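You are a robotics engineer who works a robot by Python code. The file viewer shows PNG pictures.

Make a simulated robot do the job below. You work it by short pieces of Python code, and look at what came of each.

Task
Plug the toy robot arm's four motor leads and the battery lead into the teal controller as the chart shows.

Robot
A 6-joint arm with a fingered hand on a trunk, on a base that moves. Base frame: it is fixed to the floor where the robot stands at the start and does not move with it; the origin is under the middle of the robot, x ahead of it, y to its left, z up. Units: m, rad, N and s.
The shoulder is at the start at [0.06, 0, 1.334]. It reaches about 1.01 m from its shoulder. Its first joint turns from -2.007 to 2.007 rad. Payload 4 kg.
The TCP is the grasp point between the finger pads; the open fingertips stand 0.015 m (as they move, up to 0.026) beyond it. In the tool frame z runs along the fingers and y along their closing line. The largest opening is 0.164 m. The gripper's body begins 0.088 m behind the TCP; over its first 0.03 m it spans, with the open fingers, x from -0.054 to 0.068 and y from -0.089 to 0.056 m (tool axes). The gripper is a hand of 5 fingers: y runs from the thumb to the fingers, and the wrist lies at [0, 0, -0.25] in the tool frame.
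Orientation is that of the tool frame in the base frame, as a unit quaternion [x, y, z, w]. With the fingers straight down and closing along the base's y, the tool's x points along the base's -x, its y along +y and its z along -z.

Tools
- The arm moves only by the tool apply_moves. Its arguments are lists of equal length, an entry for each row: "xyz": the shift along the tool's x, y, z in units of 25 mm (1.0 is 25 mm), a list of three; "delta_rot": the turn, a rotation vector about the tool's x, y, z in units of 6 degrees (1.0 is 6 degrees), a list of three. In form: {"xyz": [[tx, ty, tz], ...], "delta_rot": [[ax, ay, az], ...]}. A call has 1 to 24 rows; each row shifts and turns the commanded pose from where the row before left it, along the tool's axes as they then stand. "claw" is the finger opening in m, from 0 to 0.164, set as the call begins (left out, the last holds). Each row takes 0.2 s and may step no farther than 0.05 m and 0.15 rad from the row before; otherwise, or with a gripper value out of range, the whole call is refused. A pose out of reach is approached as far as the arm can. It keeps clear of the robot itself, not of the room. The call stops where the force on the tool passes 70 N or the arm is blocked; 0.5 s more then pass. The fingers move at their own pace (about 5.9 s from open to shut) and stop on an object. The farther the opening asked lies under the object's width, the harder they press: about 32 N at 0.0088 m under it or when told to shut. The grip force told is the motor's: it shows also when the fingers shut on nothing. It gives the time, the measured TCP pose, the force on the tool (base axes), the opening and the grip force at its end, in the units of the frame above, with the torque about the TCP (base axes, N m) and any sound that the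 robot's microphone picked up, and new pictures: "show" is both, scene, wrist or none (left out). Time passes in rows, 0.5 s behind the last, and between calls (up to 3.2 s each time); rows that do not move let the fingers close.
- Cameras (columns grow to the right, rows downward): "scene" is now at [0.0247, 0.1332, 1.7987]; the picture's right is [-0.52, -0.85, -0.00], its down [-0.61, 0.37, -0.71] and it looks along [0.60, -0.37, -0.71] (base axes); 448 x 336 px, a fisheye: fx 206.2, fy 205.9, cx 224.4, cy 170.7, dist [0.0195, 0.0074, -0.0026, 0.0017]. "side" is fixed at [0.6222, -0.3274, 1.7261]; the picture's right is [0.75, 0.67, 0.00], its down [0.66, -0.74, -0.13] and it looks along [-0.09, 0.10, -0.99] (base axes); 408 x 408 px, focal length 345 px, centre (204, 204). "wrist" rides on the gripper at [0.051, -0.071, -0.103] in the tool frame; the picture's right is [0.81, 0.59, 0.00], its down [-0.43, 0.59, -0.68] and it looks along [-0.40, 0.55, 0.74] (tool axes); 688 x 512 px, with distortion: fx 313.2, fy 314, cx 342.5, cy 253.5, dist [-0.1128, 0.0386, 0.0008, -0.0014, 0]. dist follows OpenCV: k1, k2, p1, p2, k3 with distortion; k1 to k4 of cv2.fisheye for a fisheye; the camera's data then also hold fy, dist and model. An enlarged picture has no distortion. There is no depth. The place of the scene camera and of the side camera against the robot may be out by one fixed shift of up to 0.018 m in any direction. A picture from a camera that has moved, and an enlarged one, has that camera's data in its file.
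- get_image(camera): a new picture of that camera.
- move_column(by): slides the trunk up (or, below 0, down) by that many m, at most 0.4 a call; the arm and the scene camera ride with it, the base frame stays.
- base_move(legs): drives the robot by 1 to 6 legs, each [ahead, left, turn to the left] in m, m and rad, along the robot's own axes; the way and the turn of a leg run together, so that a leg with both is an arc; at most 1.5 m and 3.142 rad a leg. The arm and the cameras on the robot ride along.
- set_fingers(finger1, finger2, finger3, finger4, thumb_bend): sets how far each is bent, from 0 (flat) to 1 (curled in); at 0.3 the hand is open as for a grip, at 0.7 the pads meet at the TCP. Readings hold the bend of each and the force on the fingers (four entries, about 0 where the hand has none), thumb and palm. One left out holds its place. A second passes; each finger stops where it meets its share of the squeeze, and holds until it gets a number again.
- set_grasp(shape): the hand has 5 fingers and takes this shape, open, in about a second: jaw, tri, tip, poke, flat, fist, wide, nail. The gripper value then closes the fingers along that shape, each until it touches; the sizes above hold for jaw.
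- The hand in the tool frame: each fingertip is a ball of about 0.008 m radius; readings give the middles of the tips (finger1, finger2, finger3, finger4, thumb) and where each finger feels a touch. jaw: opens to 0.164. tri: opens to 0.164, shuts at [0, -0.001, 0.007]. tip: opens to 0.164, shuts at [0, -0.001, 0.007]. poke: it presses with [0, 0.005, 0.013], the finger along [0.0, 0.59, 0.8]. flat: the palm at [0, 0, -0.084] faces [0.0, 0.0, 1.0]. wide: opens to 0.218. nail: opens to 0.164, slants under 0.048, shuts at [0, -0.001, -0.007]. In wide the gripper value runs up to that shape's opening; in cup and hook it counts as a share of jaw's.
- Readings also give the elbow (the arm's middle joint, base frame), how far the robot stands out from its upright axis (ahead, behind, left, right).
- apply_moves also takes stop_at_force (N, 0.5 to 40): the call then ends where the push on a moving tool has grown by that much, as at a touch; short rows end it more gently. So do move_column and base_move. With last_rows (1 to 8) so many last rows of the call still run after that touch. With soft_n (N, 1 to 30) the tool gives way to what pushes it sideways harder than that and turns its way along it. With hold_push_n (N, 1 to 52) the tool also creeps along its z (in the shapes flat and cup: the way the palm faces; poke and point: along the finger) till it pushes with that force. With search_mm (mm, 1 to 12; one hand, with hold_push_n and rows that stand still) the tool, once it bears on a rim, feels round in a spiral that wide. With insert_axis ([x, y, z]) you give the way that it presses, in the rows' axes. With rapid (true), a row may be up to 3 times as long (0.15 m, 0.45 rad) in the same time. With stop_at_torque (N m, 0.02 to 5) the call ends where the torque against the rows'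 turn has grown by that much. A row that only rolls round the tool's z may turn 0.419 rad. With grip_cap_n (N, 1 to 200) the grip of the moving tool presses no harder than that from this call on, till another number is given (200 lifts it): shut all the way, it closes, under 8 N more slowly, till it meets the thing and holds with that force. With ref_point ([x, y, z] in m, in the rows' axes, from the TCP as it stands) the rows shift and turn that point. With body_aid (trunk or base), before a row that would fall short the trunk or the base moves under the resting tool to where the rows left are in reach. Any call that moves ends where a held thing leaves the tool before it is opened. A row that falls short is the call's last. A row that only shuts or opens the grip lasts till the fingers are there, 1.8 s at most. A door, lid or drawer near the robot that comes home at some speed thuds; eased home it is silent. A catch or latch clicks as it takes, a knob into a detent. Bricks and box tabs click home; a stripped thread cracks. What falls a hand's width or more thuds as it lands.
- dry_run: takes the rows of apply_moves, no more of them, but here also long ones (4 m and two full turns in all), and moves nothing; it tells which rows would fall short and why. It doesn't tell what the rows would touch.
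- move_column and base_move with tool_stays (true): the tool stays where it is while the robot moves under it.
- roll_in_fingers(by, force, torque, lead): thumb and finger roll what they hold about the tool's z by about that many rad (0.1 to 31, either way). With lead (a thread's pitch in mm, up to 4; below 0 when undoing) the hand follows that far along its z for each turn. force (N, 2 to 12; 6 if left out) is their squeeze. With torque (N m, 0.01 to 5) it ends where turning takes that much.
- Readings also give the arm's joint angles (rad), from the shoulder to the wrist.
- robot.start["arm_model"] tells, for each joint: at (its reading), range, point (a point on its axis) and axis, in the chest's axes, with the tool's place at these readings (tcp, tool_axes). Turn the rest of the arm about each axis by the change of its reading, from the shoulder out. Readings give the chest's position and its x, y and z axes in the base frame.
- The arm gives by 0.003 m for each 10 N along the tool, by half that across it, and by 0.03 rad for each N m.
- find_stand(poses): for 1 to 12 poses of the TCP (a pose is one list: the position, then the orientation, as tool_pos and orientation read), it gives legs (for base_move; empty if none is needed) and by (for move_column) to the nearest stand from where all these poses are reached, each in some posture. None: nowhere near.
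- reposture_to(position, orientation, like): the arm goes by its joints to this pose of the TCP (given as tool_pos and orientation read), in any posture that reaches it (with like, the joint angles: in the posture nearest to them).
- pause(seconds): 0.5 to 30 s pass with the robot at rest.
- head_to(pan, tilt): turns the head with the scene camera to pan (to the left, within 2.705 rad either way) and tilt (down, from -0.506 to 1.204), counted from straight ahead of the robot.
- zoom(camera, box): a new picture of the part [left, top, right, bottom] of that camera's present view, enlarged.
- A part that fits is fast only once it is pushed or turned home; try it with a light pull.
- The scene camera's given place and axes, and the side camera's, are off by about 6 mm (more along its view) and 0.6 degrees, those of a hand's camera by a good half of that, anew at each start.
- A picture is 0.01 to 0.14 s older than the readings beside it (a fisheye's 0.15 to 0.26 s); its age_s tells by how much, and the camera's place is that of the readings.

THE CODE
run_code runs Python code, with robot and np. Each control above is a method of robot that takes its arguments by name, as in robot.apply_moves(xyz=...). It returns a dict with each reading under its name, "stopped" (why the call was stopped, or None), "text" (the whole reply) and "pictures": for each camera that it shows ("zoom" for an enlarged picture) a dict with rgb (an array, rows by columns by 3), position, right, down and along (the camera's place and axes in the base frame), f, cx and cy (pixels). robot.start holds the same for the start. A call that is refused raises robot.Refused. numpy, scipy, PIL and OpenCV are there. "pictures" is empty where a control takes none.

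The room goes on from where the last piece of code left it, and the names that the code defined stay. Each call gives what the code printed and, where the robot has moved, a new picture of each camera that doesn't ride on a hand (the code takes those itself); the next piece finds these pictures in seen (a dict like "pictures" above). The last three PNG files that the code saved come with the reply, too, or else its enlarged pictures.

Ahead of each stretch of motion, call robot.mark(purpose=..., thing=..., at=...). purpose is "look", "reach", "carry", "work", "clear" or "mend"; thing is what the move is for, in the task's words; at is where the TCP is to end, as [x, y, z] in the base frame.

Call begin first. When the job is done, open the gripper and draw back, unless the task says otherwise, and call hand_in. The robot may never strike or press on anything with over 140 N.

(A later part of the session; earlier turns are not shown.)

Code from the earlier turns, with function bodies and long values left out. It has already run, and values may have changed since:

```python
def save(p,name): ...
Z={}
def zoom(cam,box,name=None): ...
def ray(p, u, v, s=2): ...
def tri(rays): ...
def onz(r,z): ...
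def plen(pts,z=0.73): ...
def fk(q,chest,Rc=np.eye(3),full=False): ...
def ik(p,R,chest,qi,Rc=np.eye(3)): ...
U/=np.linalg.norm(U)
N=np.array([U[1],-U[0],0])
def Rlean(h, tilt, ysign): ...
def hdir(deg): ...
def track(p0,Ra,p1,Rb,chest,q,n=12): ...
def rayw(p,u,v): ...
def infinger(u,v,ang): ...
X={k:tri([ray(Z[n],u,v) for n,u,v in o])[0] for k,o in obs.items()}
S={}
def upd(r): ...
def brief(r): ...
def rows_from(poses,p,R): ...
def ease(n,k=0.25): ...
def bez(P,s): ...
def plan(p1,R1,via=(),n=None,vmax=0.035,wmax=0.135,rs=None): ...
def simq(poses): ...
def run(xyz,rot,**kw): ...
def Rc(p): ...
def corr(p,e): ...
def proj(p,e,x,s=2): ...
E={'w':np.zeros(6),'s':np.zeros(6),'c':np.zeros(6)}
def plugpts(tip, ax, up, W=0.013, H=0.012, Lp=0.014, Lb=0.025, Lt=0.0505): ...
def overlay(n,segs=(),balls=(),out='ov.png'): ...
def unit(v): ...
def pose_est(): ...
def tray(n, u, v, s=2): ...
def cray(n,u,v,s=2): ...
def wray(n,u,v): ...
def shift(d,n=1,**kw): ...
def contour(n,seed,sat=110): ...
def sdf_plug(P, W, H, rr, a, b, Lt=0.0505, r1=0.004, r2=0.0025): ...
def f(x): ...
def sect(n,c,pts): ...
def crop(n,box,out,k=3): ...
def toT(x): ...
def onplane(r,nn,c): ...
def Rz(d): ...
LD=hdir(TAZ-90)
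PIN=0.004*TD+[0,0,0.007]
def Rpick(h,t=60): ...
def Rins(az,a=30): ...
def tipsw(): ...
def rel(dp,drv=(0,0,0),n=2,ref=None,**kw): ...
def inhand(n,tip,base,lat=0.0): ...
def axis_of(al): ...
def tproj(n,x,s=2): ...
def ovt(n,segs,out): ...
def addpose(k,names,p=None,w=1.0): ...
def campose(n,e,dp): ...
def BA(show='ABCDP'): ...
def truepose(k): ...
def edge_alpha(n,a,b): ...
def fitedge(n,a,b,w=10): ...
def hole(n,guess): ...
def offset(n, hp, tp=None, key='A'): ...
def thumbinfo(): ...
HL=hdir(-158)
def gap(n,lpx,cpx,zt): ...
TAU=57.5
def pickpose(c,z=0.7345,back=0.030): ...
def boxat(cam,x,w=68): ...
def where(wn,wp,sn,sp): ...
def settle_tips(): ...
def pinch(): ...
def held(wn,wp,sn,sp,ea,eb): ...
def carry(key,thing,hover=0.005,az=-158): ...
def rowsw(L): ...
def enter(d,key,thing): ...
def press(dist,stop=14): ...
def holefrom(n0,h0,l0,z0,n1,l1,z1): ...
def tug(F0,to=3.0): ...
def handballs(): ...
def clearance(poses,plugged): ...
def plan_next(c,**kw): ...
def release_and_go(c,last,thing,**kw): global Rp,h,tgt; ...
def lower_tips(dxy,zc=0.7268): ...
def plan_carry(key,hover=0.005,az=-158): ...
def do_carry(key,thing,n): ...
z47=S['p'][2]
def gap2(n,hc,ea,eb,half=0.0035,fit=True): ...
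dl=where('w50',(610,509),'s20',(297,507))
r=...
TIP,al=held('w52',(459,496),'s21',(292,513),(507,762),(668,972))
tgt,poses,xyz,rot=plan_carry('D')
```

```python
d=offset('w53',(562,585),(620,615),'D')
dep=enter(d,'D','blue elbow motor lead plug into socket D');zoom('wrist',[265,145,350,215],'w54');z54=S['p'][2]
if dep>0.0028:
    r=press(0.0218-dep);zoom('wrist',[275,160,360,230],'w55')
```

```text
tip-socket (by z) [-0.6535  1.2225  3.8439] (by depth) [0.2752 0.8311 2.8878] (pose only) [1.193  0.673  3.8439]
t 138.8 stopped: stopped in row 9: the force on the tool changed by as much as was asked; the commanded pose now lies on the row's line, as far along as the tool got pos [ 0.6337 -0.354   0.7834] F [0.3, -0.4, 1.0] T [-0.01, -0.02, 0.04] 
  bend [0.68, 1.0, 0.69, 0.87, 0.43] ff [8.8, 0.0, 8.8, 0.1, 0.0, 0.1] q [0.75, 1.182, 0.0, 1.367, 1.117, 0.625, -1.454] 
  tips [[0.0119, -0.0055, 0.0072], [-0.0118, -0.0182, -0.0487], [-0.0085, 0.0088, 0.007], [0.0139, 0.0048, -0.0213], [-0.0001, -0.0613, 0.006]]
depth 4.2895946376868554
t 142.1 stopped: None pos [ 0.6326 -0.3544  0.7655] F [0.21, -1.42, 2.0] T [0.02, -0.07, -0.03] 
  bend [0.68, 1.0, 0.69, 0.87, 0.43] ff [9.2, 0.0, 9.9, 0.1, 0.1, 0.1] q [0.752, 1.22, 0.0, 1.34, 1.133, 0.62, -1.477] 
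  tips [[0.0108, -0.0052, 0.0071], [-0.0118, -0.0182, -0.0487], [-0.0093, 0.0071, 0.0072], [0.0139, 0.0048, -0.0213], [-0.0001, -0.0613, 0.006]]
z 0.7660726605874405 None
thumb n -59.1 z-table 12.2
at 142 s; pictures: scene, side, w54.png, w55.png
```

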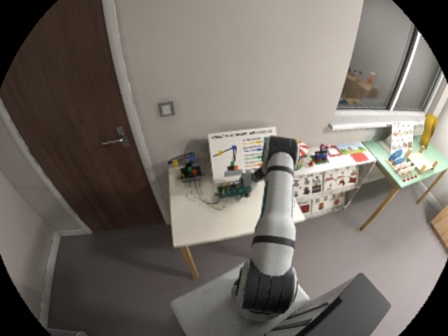

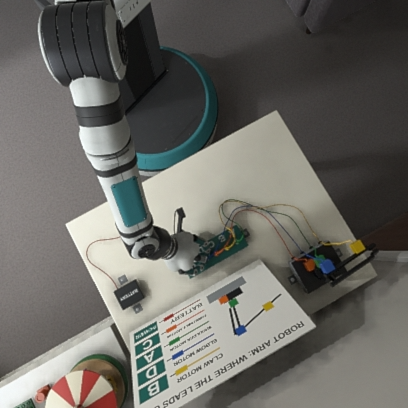

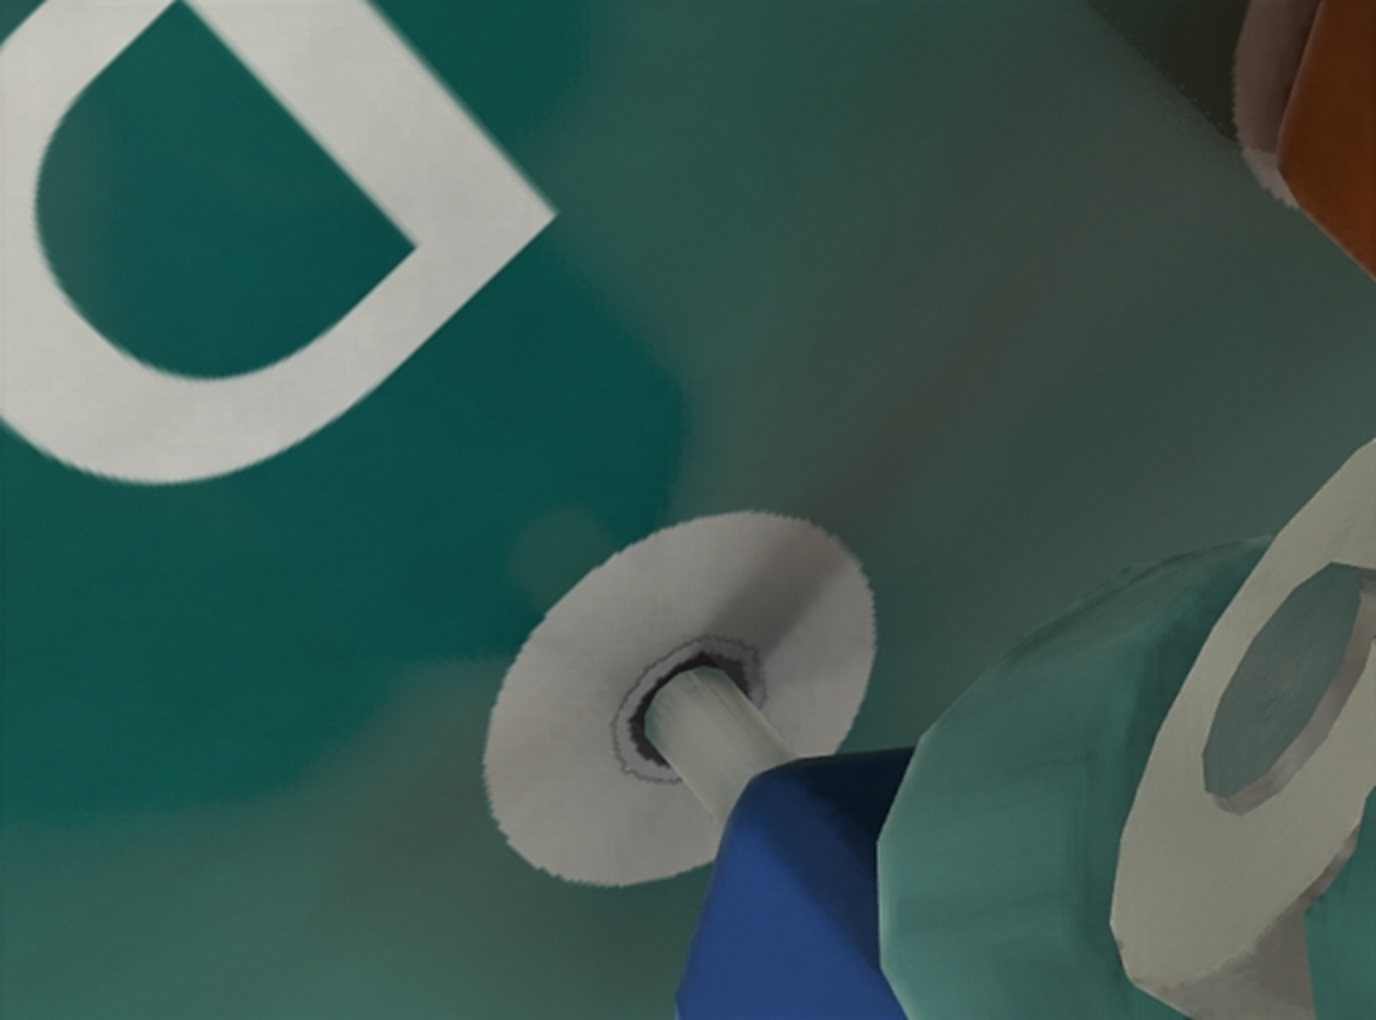

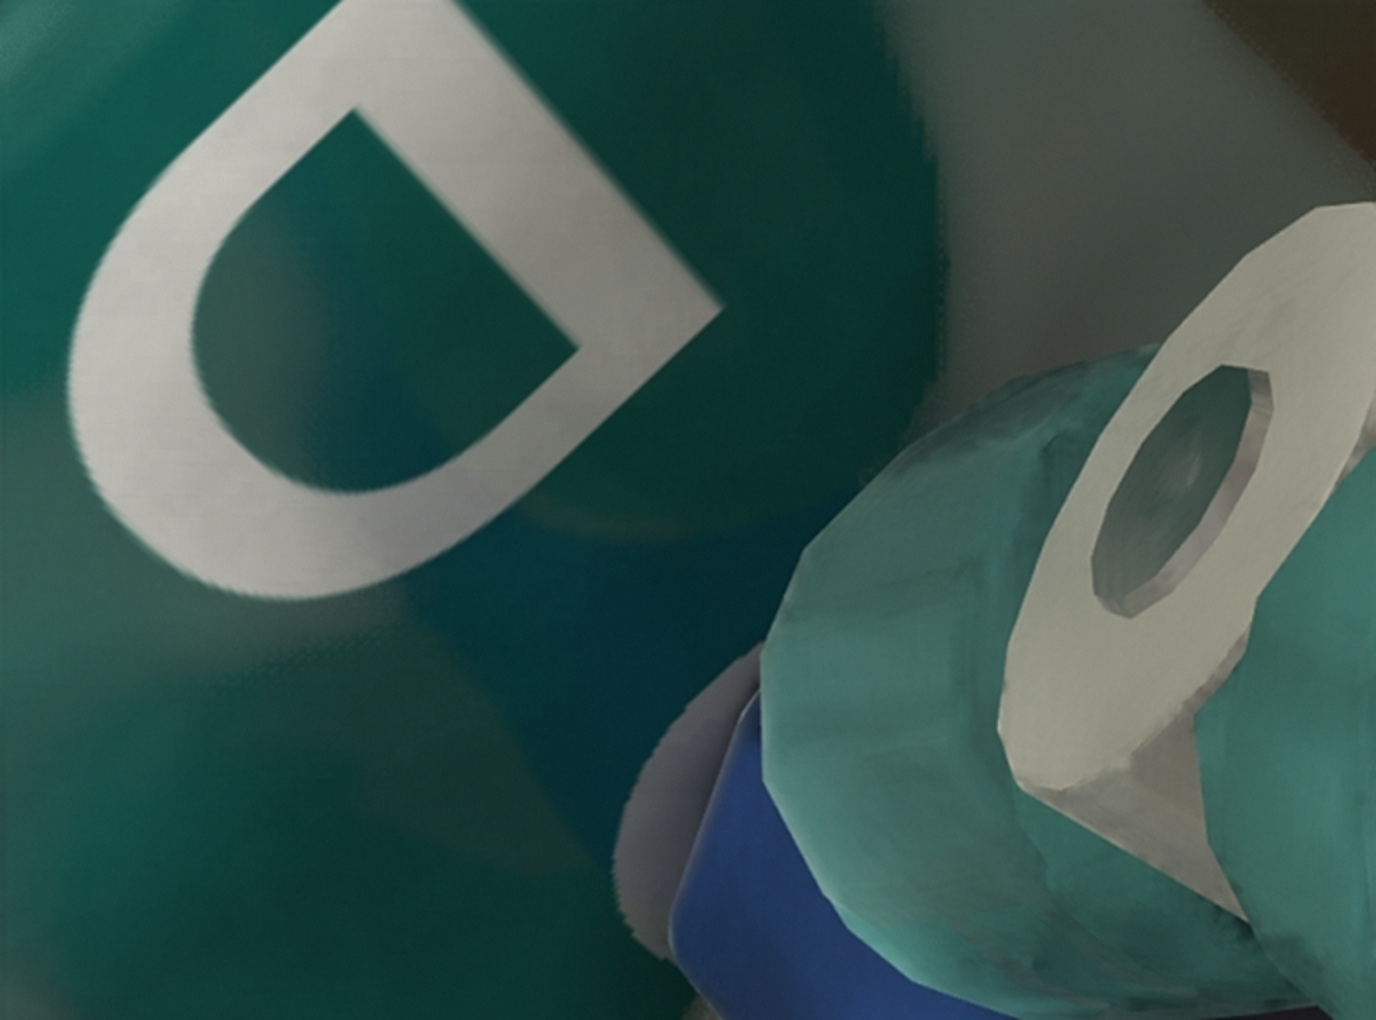

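```python
g=gap2('w55',holefrom('w54',(689,709),(558,213),z54,'w55',(724,308),S['p'][2]),(680,885),(731,738))
if g<0.0001:
    r=tug(2.0,4.0);zoom('wrist',[275,160,360,230],'w56')
h,Rp,tgt=pickpose('r',back=0.0265);print('red az',np.degrees(np.arctan2(h[1],h[0])),np.linalg.norm(X['r_tail']-X['r_tip']))
qn=np.array(S['r']['joint angles'])
for du,dn in [(0.2,0),(0.3,0),(0.4,0),(0.25,0.05),(0.3,0.05),(0.35,0.05)]:
    ch=np.array([0,0,1.203])-du*U+dn*N
    p0=S['p']+0.06*HL+[0,0,0.08]
    q,e=ik(p0,S['R'],ch,qn);print(du,dn,'start',q.round(2),round(e,4))
    q1,e=ik(tgt,Rp,ch,np.array([0.7,1.4,0,1.2,0.9,1.2,1.0]));print('     pick',q1.round(2),round(e,4))
    Ri=Rins(-158,34);q2,e=ik(X['P']+[0,0,0.02],Ri,ch,q);print('     ins ',q2.round(2),round(e,4))
```

```text
w55 gap mm -0.35 hole px [823.3825 793.67  ]
t 143.5 stopped: None pos [ 0.6325 -0.3537  0.7678] F [1.07, -0.78, -2.96] T [-0.01, 0.02, -0.02] 
  bend [0.68, 1.0, 0.69, 0.87, 0.43] ff [7.4, 0.0, 7.9, 0.0, 0.0, 0.0] q [0.752, 1.215, 0.0, 1.346, 1.133, 0.62, -1.475] 
  tips [[0.0108, -0.0052, 0.0071], [-0.0118, -0.0182, -0.0487], [-0.0093, 0.0071, 0.0072], [0.0139, 0.0048, -0.0213], [-0.0001, -0.0613, 0.006]]
red az -103.39062424589274 0.04502640790122789
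0.2 0 start [ 0.5   0.88  0.    1.8   1.49  0.47 -1.64] 0.0
     pick [0.88 1.45 0.   1.17 0.76 1.36 1.05] 0.0
     ins  [ 0.47  1.14  0.    1.5   1.41  0.44 -1.52] 0.0
0.3 0 start [ 0.3   0.87  0.    1.83  1.7   0.38 -1.67] 0.0
     pick [0.72 1.38 0.   1.37 0.92 1.22 1.  ] 0.0
     ins  [ 0.29  1.14  0.    1.52  1.58  0.36 -1.53] 0.0
0.4 0 start [ 0.11  0.89  0.    1.78  1.85  0.29 -1.65] 0.0
     pick [0.54 1.34 0.   1.48 1.1  1.13 0.97] 0.0
     ins  [ 0.11  1.16  0.    1.47  1.64  0.27 -1.43] 0.0
0.25 0.05 start [ 0.41  0.81  0.    1.99  1.81  0.44 -1.9 ] 0.0
     pick [0.84 1.34 0.   1.46 0.83 1.22 0.92] 0.0
     ins  [ 0.38  1.06  0.    1.71  1.77  0.41 -1.83] 0.0
0.3 0.05 start [ 0.3   0.81  0.    1.99  1.94  0.4  -1.93] 0.0
     pick [0.76 1.32 0.   1.54 0.92 1.16 0.89] 0.0
     ins  [ 0.28  1.06  0.    1.71  1.88  0.37 -1.85] 0.0
0.35 0.05 start [ 0.19  0.81  0.    1.98  2.06  0.37 -1.95] 0.0
     pick [0.66 1.3  0.   1.61 1.03 1.11 0.86] 0.0
     ins  [ 0.19  1.07  0.    1.69  1.98  0.34 -1.86] 0.0
at 144 s; pictures: scene, side, w56.png
```

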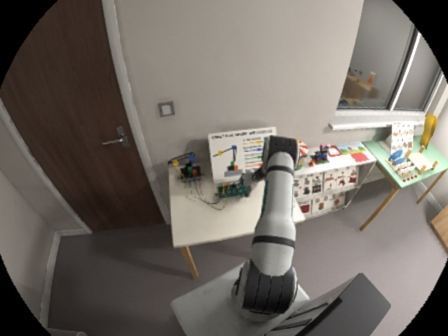

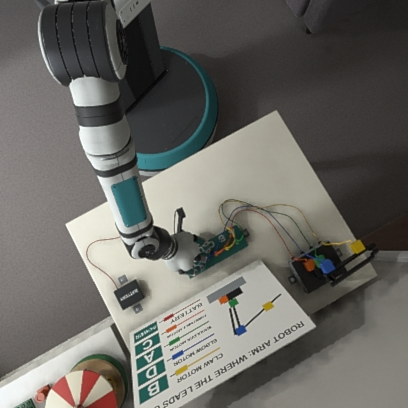

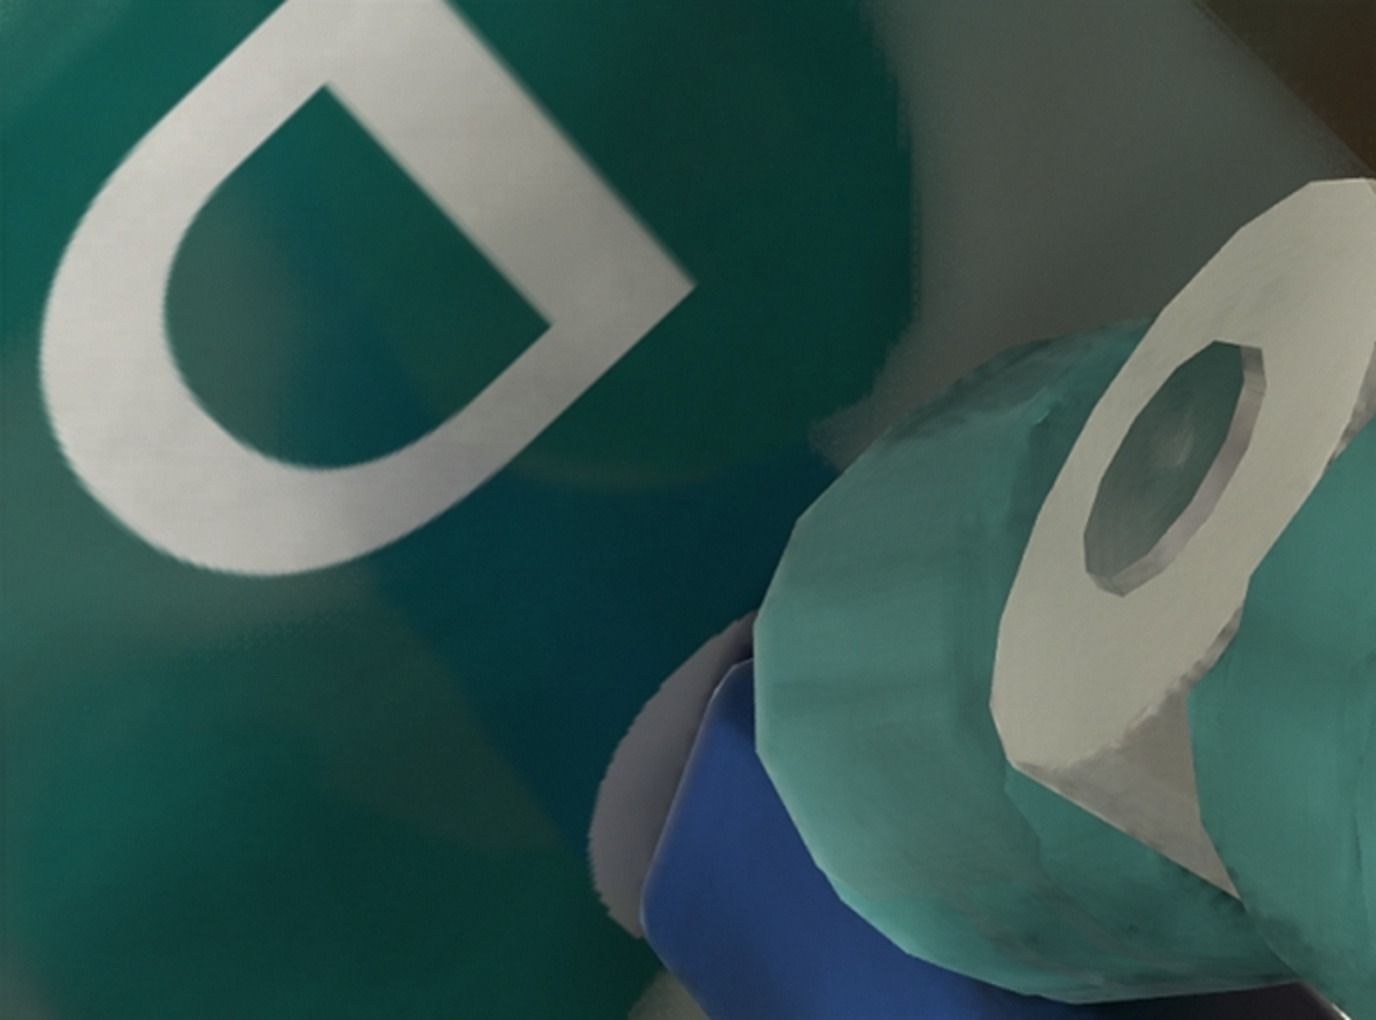

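```python
gap2('w56',holefrom('w54',(689,709),(558,213),z54,'w56',(696,286),S['p'][2]),(652,862),(705,715))
TIPR=TIP-axis_of(34)*0.0065
for du,dn,dz in [(0.22,0.04,0),(0.25,0.03,0),(0.25,0.03,-0.08),(0.22,0.05,-0.08),(0.22,0.05,0.05)]:
    ch=np.array([0,0,1.203+dz])-du*U+dn*N
    q1,e=ik(tgt,Rp,ch,np.array([0.7,1.4,0,1.2,0.9,1.2,1.0]));print(du,dn,dz,'pick',q1.round(2),round(e,4))
    for az in [-168,-176]:
        Ri=Rins(az,34);q2,e=ik(X['P']-Ri@TIPR,Ri,ch,qn);print('     ins ',az,q2.round(2),round(e,4))
for az in [-158,-168,-176,-182]:
    Ri=Rins(az,34);print(az);clearance([(X['P']+[0,0,z]-Ri@TIPR,Ri) for z in (0.005,-0.004,-0.013)],'ABCD')
clearance([(tgt-[0,0,0.005],Rp)],'ABCD')
zoom('scene',[250,120,448,336],'c7');zoom('side',[0,0,204,300],'s22')
```

```text
w56 gap mm -0.45 hole px [798.0592 770.4195]
0.22 0.04 0 pick [0.88 1.38 0.   1.37 0.78 1.27 0.96] 0.0
     ins  -168 [ 0.41  1.03  0.    1.76  1.97  0.36 -1.9 ] 0.0
     ins  -176 [ 0.37  1.01  0.    1.8   2.28  0.32 -2.05] 0.0
0.25 0.03 0 pick [0.83 1.37 0.   1.39 0.83 1.24 0.96] 0.0
     ins  -168 [ 0.35  1.04  0.    1.73  2.    0.33 -1.88] 0.0
     ins  -176 [ 0.31  1.02  0.    1.76  2.33  0.29 -2.05] 0.0
0.25 0.03 -0.08 pick [0.83 1.16 0.   1.56 0.82 1.27 0.99] 0.0
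     ins  -168 [ 0.35  0.84  0.    1.83  1.72  0.31 -1.58] 0.0
     ins  -176 [ 0.31  0.83  0.    1.86  2.02  0.24 -1.73] 0.0
0.22 0.05 -0.08 pick [0.89 1.16 0.   1.57 0.77 1.28 0.97] 0.0
     ins  -168 [ 0.41  0.81  0.    1.89  1.76  0.34 -1.68] 0.0
     ins  -176 [ 0.38  0.8   0.    1.93  2.05  0.28 -1.82] 0.0
0.22 0.05 0.05 pick [0.89 1.5  0.   1.27 0.78 1.25 0.94] 0.0
     ins  -168 [ 0.41  1.14  0.    1.71  2.12  0.39 -2.07] 0.0
     ins  -176 [ 0.38  1.13  0.    1.75  2.42  0.37 -2.2 ] 0.0
-158
clear mm: table/controller/plugs/chart/battery
 [[ 23  14   5]
 [  6   6   2]
 [ 12  12  12]
 [ 84  79  75]
 [108 103  97]]
-168
clear mm: table/controller/plugs/chart/battery
 [[ 23  14   5]
 [  6   6   2]
 [  8   8   8]
 [ 85  81  76]
 [113 108 103]]
-176
clear mm: table/controller/plugs/chart/battery
 [[ 23  14   5]
 [  4   4   2]
 [  3   3   3]
 [ 87  82  78]
 [118 114 110]]
-182
clear mm: table/controller/plugs/chart/battery
 [[ 23  14   5]
 [  2   2   2]
 [  0   0   0]
 [ 88  83  79]
 [122 118 114]]
clear mm: table/controller/plugs/chart/battery
 [[  1]
 [110]
 [169]
 [170]
 [ 58]]
at 144 s; pictures: c7.png, s22.png
```

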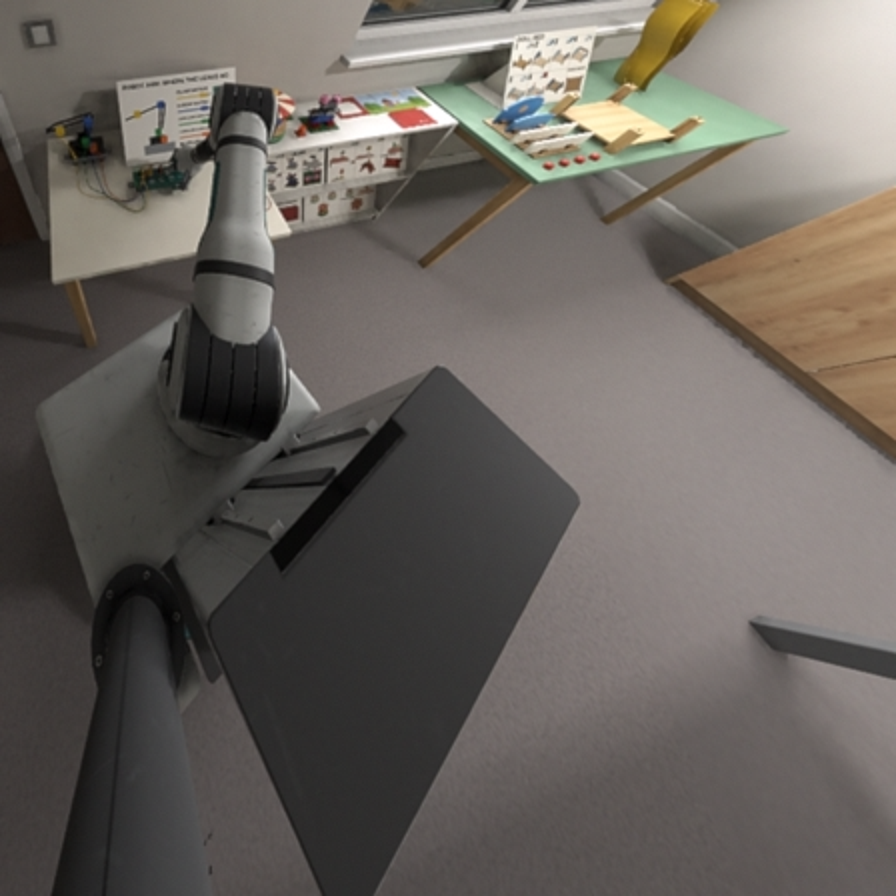

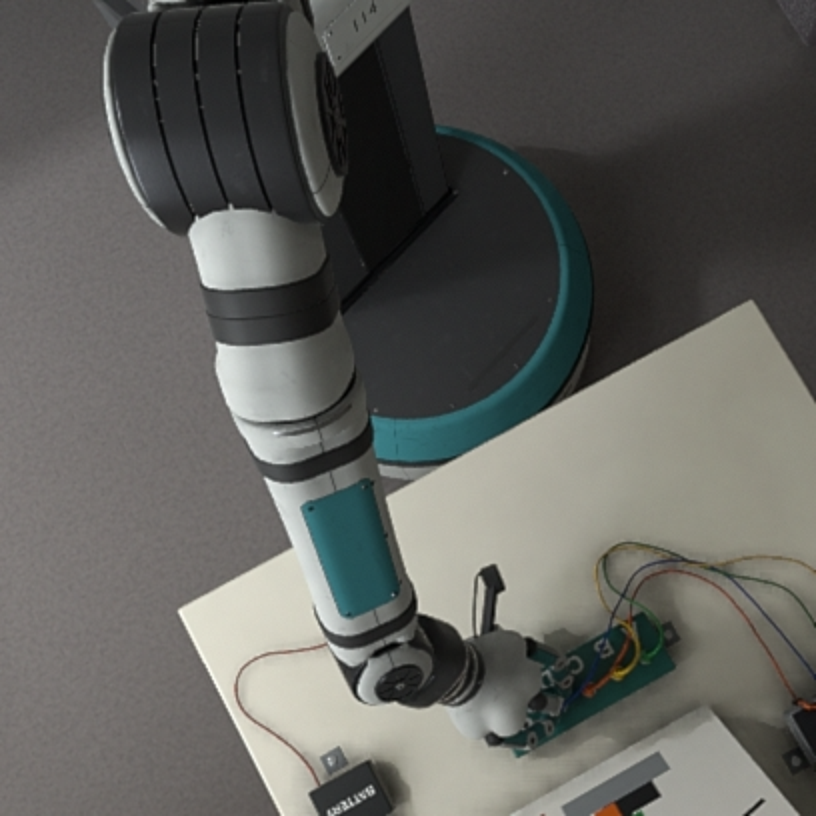

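```python
p1=S['p']-0.125*N+[0,0,0.085]
robot.mark(purpose='clear',thing='blue elbow motor lead plug',at=p1.tolist())
r=upd(robot.set_fingers(finger1=0.648,finger3=0.648));brief(r);pose_est()
assert max(r['finger forces'])<0.6
poses,xyz,rot=plan(p1,S['R'],via=[S['p']+0.06*HL+[0,0,0.06]],vmax=0.022);clearance(poses,'ABC')
r=run(xyz,rot)
robot.mark(purpose='reach',thing='red battery lead plug',at=(tgt-[0,0,0.006]).tolist())
r=upd(robot.base_move(legs=[[-0.063,-0.243,0]]));print(r['text']);print(pose_est())
save(S['w'],'w.png');zoom('side',[85,195,175,285],'s23');zoom('side',[172,205,262,295],'s24')
```

```text
t 145.0 stopped: None pos [ 0.6317 -0.3553  0.769 ] F [-0.04, 0.01, -0.43] T [0.01, -0.03, 0.01] 
  bend [0.64, 1.0, 0.64, 0.87, 0.43] ff [0.0, 0.1, 0.0, 0.0, 0.1, 0.0] q [0.752, 1.213, 0.0, 1.347, 1.129, 0.621, -1.473] 
  tips [[0.0198, -0.0067, 0.0073], [-0.0118, -0.0182, -0.0487], [-0.0117, 0.0173, 0.0066], [0.0139, 0.0048, -0.0213], [-0.0001, -0.0613, 0.006]]
clear mm: table/controller/plugs/chart/battery
 [[ 10  20  33  46  57  67  75  83  88  89]
 [ 10  19  34  48  59  70  83  98 109 113]
 [  9  19  32  46  62  74  86 100 110 115]
 [ 76  88 106 124 143 162 181 201 215 221]
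 [124 127 132 137 144 154 168 183 196 201]]
t 147.4 stopped: None pos [ 0.5148 -0.314   0.8535] F [-0.3, 0.4, 0.1] T [-0.02, 0.01, -0.02] 
  bend [0.64, 1.0, 0.64, 0.87, 0.43] ff [0.1, 0.1, 0.1, 0.1, 0.0, 0.0] q [0.855, 0.833, 0.0, 1.892, 1.288, 0.607, -1.773] 
  tips [[0.0198, -0.0067, 0.0073], [-0.0118, -0.0182, -0.0487], [-0.0117, 0.0173, 0.0066], [0.0139, 0.0048, -0.0213], [-0.0001, -0.0613, 0.006]]
clock: 149.8
tool_pos: [0.4492, -0.5629, 0.8535]
orientation: [0.752, 0.585, 0.292, 0.081]
force: [0.4, 0.8, -0.3]
wrist_torque: [0.03, -0.02, -0.01]
gripper_width: 0.0425
gripper_force: 0.1
shape: fingers
bend: [0.64, 1.0, 0.64, 0.87, 0.43]
finger forces: [0.0, 0.0, 0.1, 0.0, 0.1, 0.0]
fingertips: [[0.0198, -0.0067, 0.0073], [-0.0118, -0.0182, -0.0487], [-0.0117, 0.0173, 0.0066], [0.0139, 0.0048, -0.0213], [-0.0001, -0.0613, 0.006]]
joint angles: [0.855, 0.833, 0.0, 1.89, 1.285, 0.607, -1.77]
elbow: [0.185, -0.4651, 1.408]
trunk travel left (down, up): [-0.732, 0.258]
robot x, y, heading: [-0.0631, -0.248, -0.007]
stands out: [0.546, 0.336, 0.319, 0.429]
chest position: [-0.0634, -0.2481, 1.2034]
chest axes: [[1.0, -0.0033, -0.0011], [0.0033, 1.0, 0.001], [0.0011, -0.001, 1.0]]
head pan, tilt: [-0.545, 0.787]
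(array([ 0.4492, -0.5629,  0.8535]), array([ 0.4484, -0.5618,  0.8542]), array([ 0.4483, -0.5628,  0.8526]))
at 150 s; pictures: scene, side, w.png, s23.png, s24.png
```

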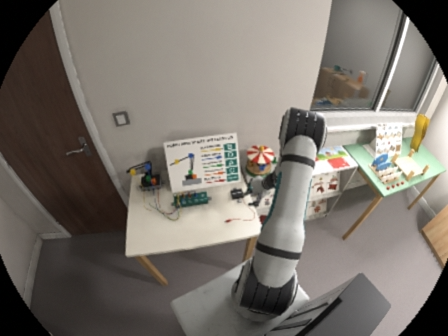

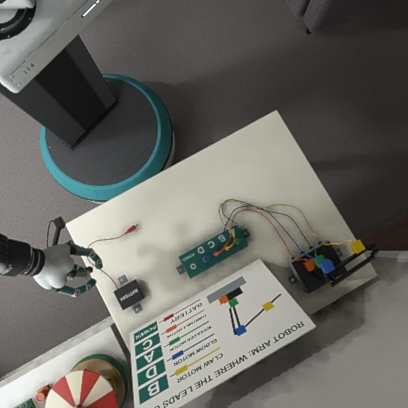

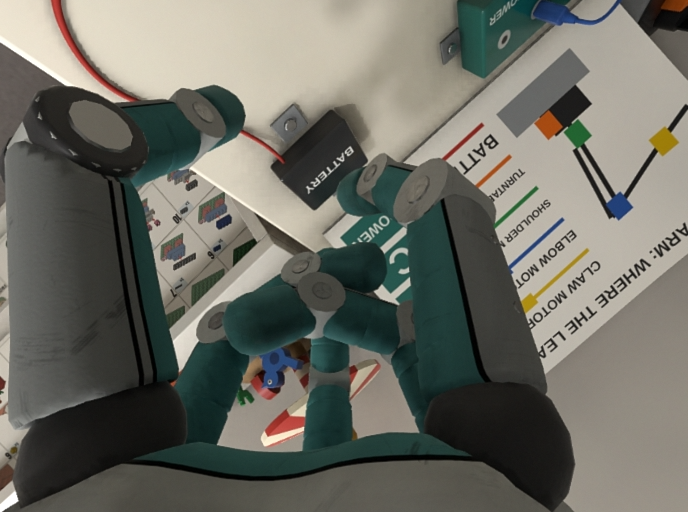

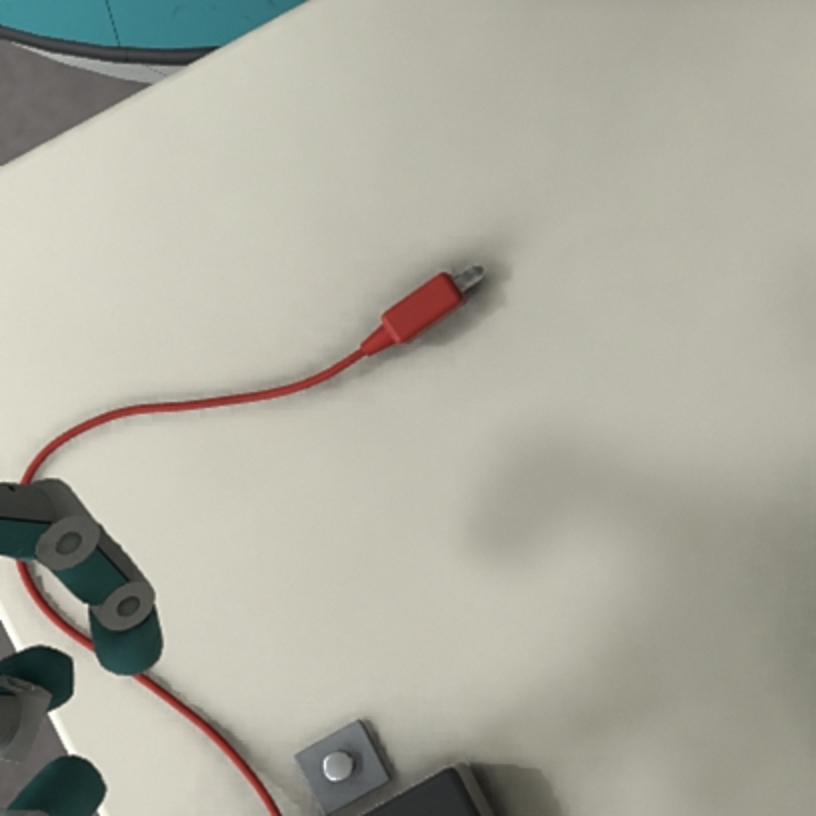

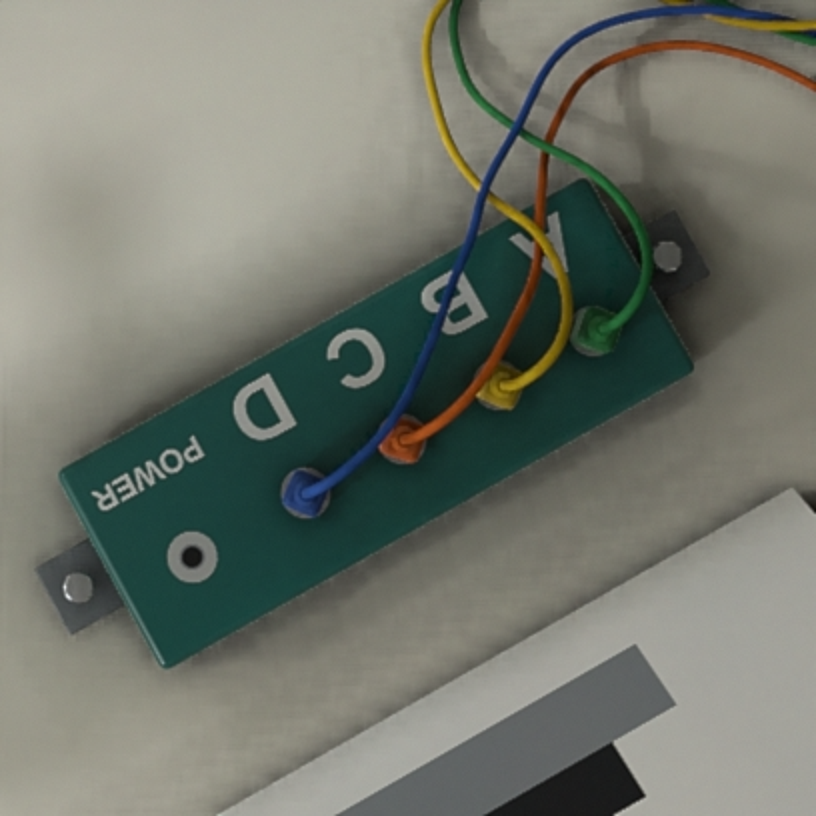

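```python
zoom('wrist',[440,0,600,110],'w57')
print(tproj('w57',toT(X['P'])),[proj(Z['s23'],E['s'],X[k])[0] for k in ['r_tip','r_tail']])
for n,a,b in [('w5',(640,523),(765,668)),('w5',(748,445),(872,591)),('w3',(626,474),(700,574)),('s4',(487,249),(543,209))]:
    a,b=fitedge(n,a,b,5);d=onz(cray(n,*a),0.726)-onz(cray(n,*b),0.726);print(n,np.degrees(np.arctan2(d[1],d[0]))%180-180)
h,Rp,tgt=pickpose('r',back=0.025)
poses,xyz,rot=plan(tgt,Rp,via=[tgt+[0,0,0.10],tgt+[0,0,0.05]],vmax=0.02,wmax=0.145,rs=lambda s:np.clip(s/0.88,0,1))
print(simq(poses).round(3));clearance(poses,'ABCD')
```

```text
[558.3372 371.7398] [array([482.4532, 269.1533]), array([364.772 , 349.6818])]
w5 -102.77427806308822
w5 -102.70981765404844
w3 -102.54275236144095
s4 -102.57349392474708
[[ 0.448 -0.559  0.853  0.853  0.835  1.889  1.265  0.604 -1.724  0.   ]
 [ 0.447 -0.553  0.852  0.842  0.828  1.898  1.244  0.594 -1.654  0.   ]
 [ 0.445 -0.544  0.851  0.826  0.819  1.908  1.209  0.582 -1.548  0.   ]
 [ 0.442 -0.533  0.85   0.806  0.811  1.917  1.158  0.572 -1.401  0.   ]
 [ 0.44  -0.52   0.847  0.783  0.807  1.921  1.088  0.569 -1.216  0.   ]
 [ 0.437 -0.507  0.844  0.76   0.809  1.917  1.003  0.579 -0.995  0.   ]
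 [ 0.434 -0.495  0.84   0.741  0.819  1.903  0.923  0.603 -0.779  0.   ]
 [ 0.432 -0.484  0.836  0.726  0.836  1.882  0.856  0.638 -0.579  0.   ]
 [ 0.43  -0.475  0.831  0.716  0.859  1.855  0.803  0.682 -0.396  0.   ]
 [ 0.428 -0.467  0.826  0.711  0.888  1.823  0.765  0.733 -0.23   0.   ]
 [ 0.427 -0.46   0.821  0.709  0.922  1.786  0.739  0.787 -0.079  0.   ]
 [ 0.426 -0.454  0.815  0.711  0.959  1.747  0.724  0.844  0.061  0.   ]
 [ 0.425 -0.449  0.809  0.716  1.     1.706  0.719  0.902  0.191  0.   ]
 [ 0.424 -0.445  0.802  0.724  1.044  1.663  0.721  0.959  0.314  0.   ]
 [ 0.423 -0.442  0.796  0.734  1.09   1.619  0.729  1.014  0.431  0.   ]
 [ 0.423 -0.44   0.789  0.746  1.137  1.575  0.743  1.068  0.544  0.   ]
 [ 0.422 -0.438  0.782  0.759  1.184  1.533  0.761  1.118  0.654  0.   ]
 [ 0.422 -0.437  0.775  0.774  1.232  1.491  0.784  1.165  0.762  0.   ]
 [ 0.422 -0.436  0.768  0.79   1.279  1.453  0.81   1.208  0.867  0.   ]
 [ 0.422 -0.436  0.76   0.805  1.323  1.418  0.84   1.245  0.97   0.   ]
 [ 0.422 -0.436  0.754  0.807  1.342  1.402  0.844  1.247  0.979  0.   ]
 [ 0.422 -0.435  0.749  0.807  1.355  1.391  0.845  1.246  0.978  0.   ]
 [ 0.422 -0.435  0.746  0.807  1.365  1.382  0.845  1.246  0.977  0.   ]
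 [ 0.422 -0.435  0.743  0.807  1.372  1.376  0.845  1.245  0.976  0.   ]
 [ 0.422 -0.435  0.742  0.807  1.376  1.372  0.845  1.245  0.976  0.   ]]
clear mm: table/controller/plugs/chart/battery
 [[ 91  92  94  96  99 102  99  93  87  81  74  68  62  56  49  43  37  32  26  21  15  10   6   3   2]
 [206 202 197 191 184 177 171 166 160 156 151 147 144 140 137 134 132 131 125 117 114 113 111 111 110]
 [253 249 244 238 231 223 217 212 207 203 199 196 193 191 191 190 183 177 172 168 168 168 168 168 168]
 [205 208 211 215 220 225 230 234 238 241 244 241 239 234 229 221 215 208 195 183 179 177 175 174 173]
 [102 102 102 102 102 103 104 105 107 109 112 115 112 107 103  97  87  78  71  67  65  64  63  63  63]]
at 150 s; pictures: w57.png
```

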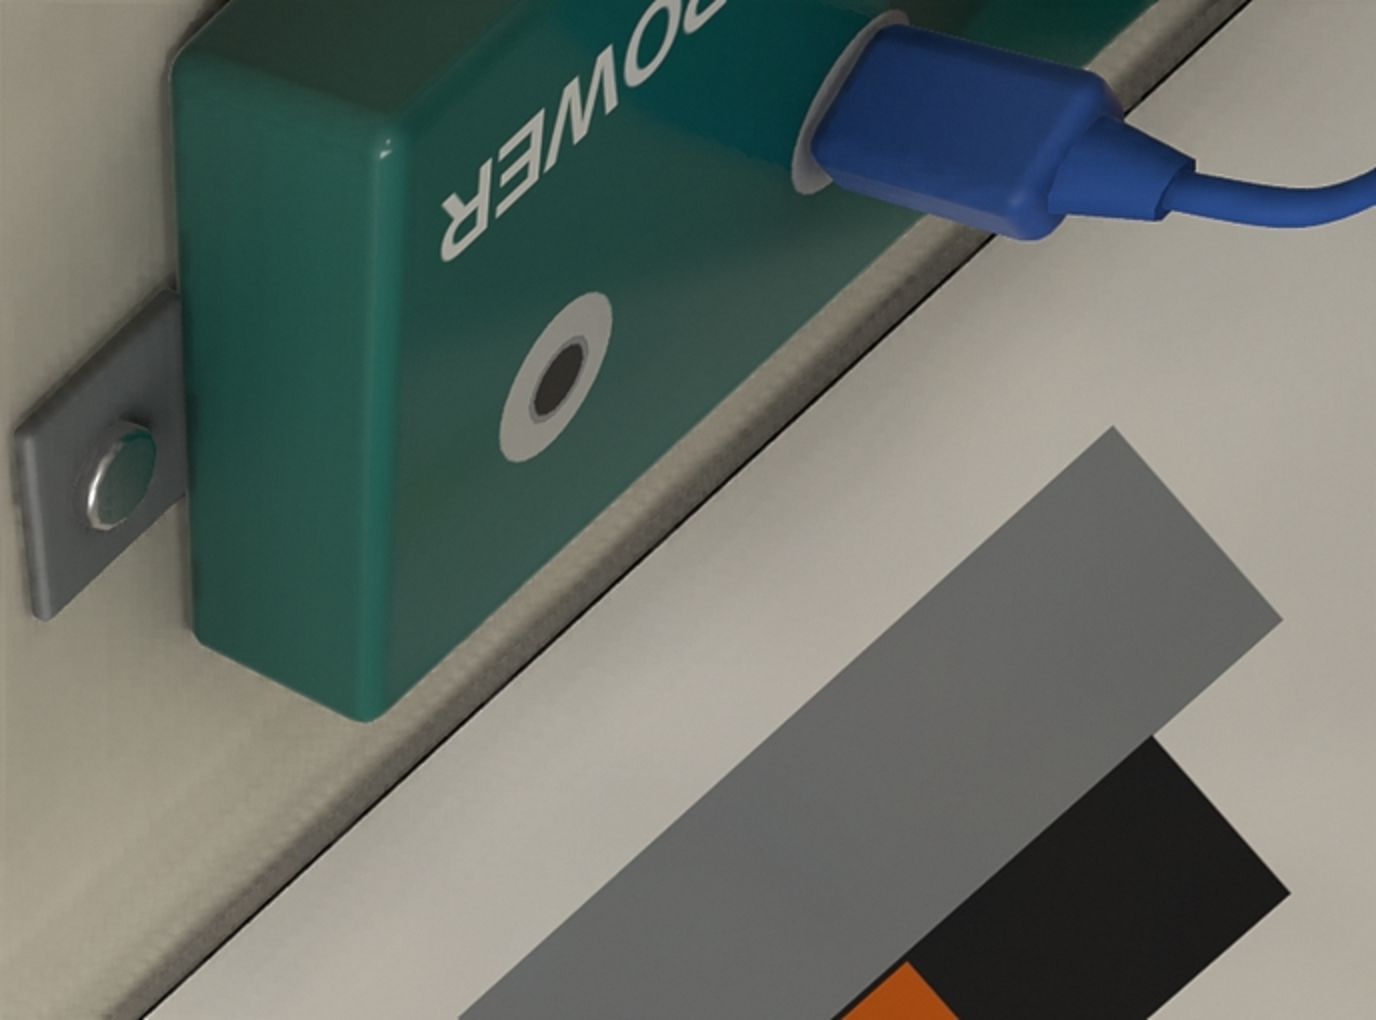

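```python
h=hdir(-102.8);Rp=Rpick(h,TAU);pp=(X['r_tip']+X['r_tail'])/2+0.0025*h;tgt=np.r_[pp[:2],0.7345]-Rp@PIN
poses,xyz,rot=plan(tgt,Rp,via=[tgt+[0,0,0.10],tgt+[0,0,0.06]],vmax=0.02,wmax=0.148,rs=lambda s:np.clip(s/0.91,0,1));print(len(xyz));clearance(poses,'D')
r=run(xyz,rot);print(tgt,pose_est())
zoom('wrist',[260,130,400,250],'w58');zoom('side',boxat('side',tgt),'s25')
```

```text
24
clear mm: table/controller/plugs/chart/battery
 [[ 91  92  94  96  99 102  99  93  87  81  75  69  62  56  50  43  37  30  24  18  12   7   4   2]
 [206 202 196 190 183 176 170 165 160 155 151 147 144 140 137 134 132 131 123 115 113 112 111 110]
 [253 249 243 237 229 222 216 211 206 202 199 195 192 191 190 189 182 176 171 168 168 168 168 168]
 [205 208 212 216 221 227 232 236 240 243 245 242 240 234 228 221 214 205 191 180 177 175 173 172]
 [102 102 102 102 103 104 105 107 109 111 114 117 112 107 103  96  86  76  69  65  64  63  63  62]]
t 155.0 stopped: None pos [ 0.4238 -0.4362  0.7415] F [-0.1, -0.2, 0.5] T [0.06, -0.01, -0.02] 
  bend [0.64, 1.0, 0.64, 0.87, 0.43] ff [0.0, 0.0, 0.1, 0.1, 0.0, 0.0] q [0.799, 1.372, 0.0, 1.372, 0.84, 1.244, 0.972] 
  tips [[0.0198, -0.0067, 0.0073], [-0.0118, -0.0182, -0.0487], [-0.0117, 0.0173, 0.0066], [0.0139, 0.0048, -0.0213], [-0.0001, -0.0613, 0.006]]
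[ 0.4217 -0.4355  0.7416] (array([ 0.4238, -0.4362,  0.7415]), array([ 0.4225, -0.4346,  0.7419]), array([ 0.4235, -0.4354,  0.7413]))
at 155 s; pictures: scene, side, w58.png, s25.png
```

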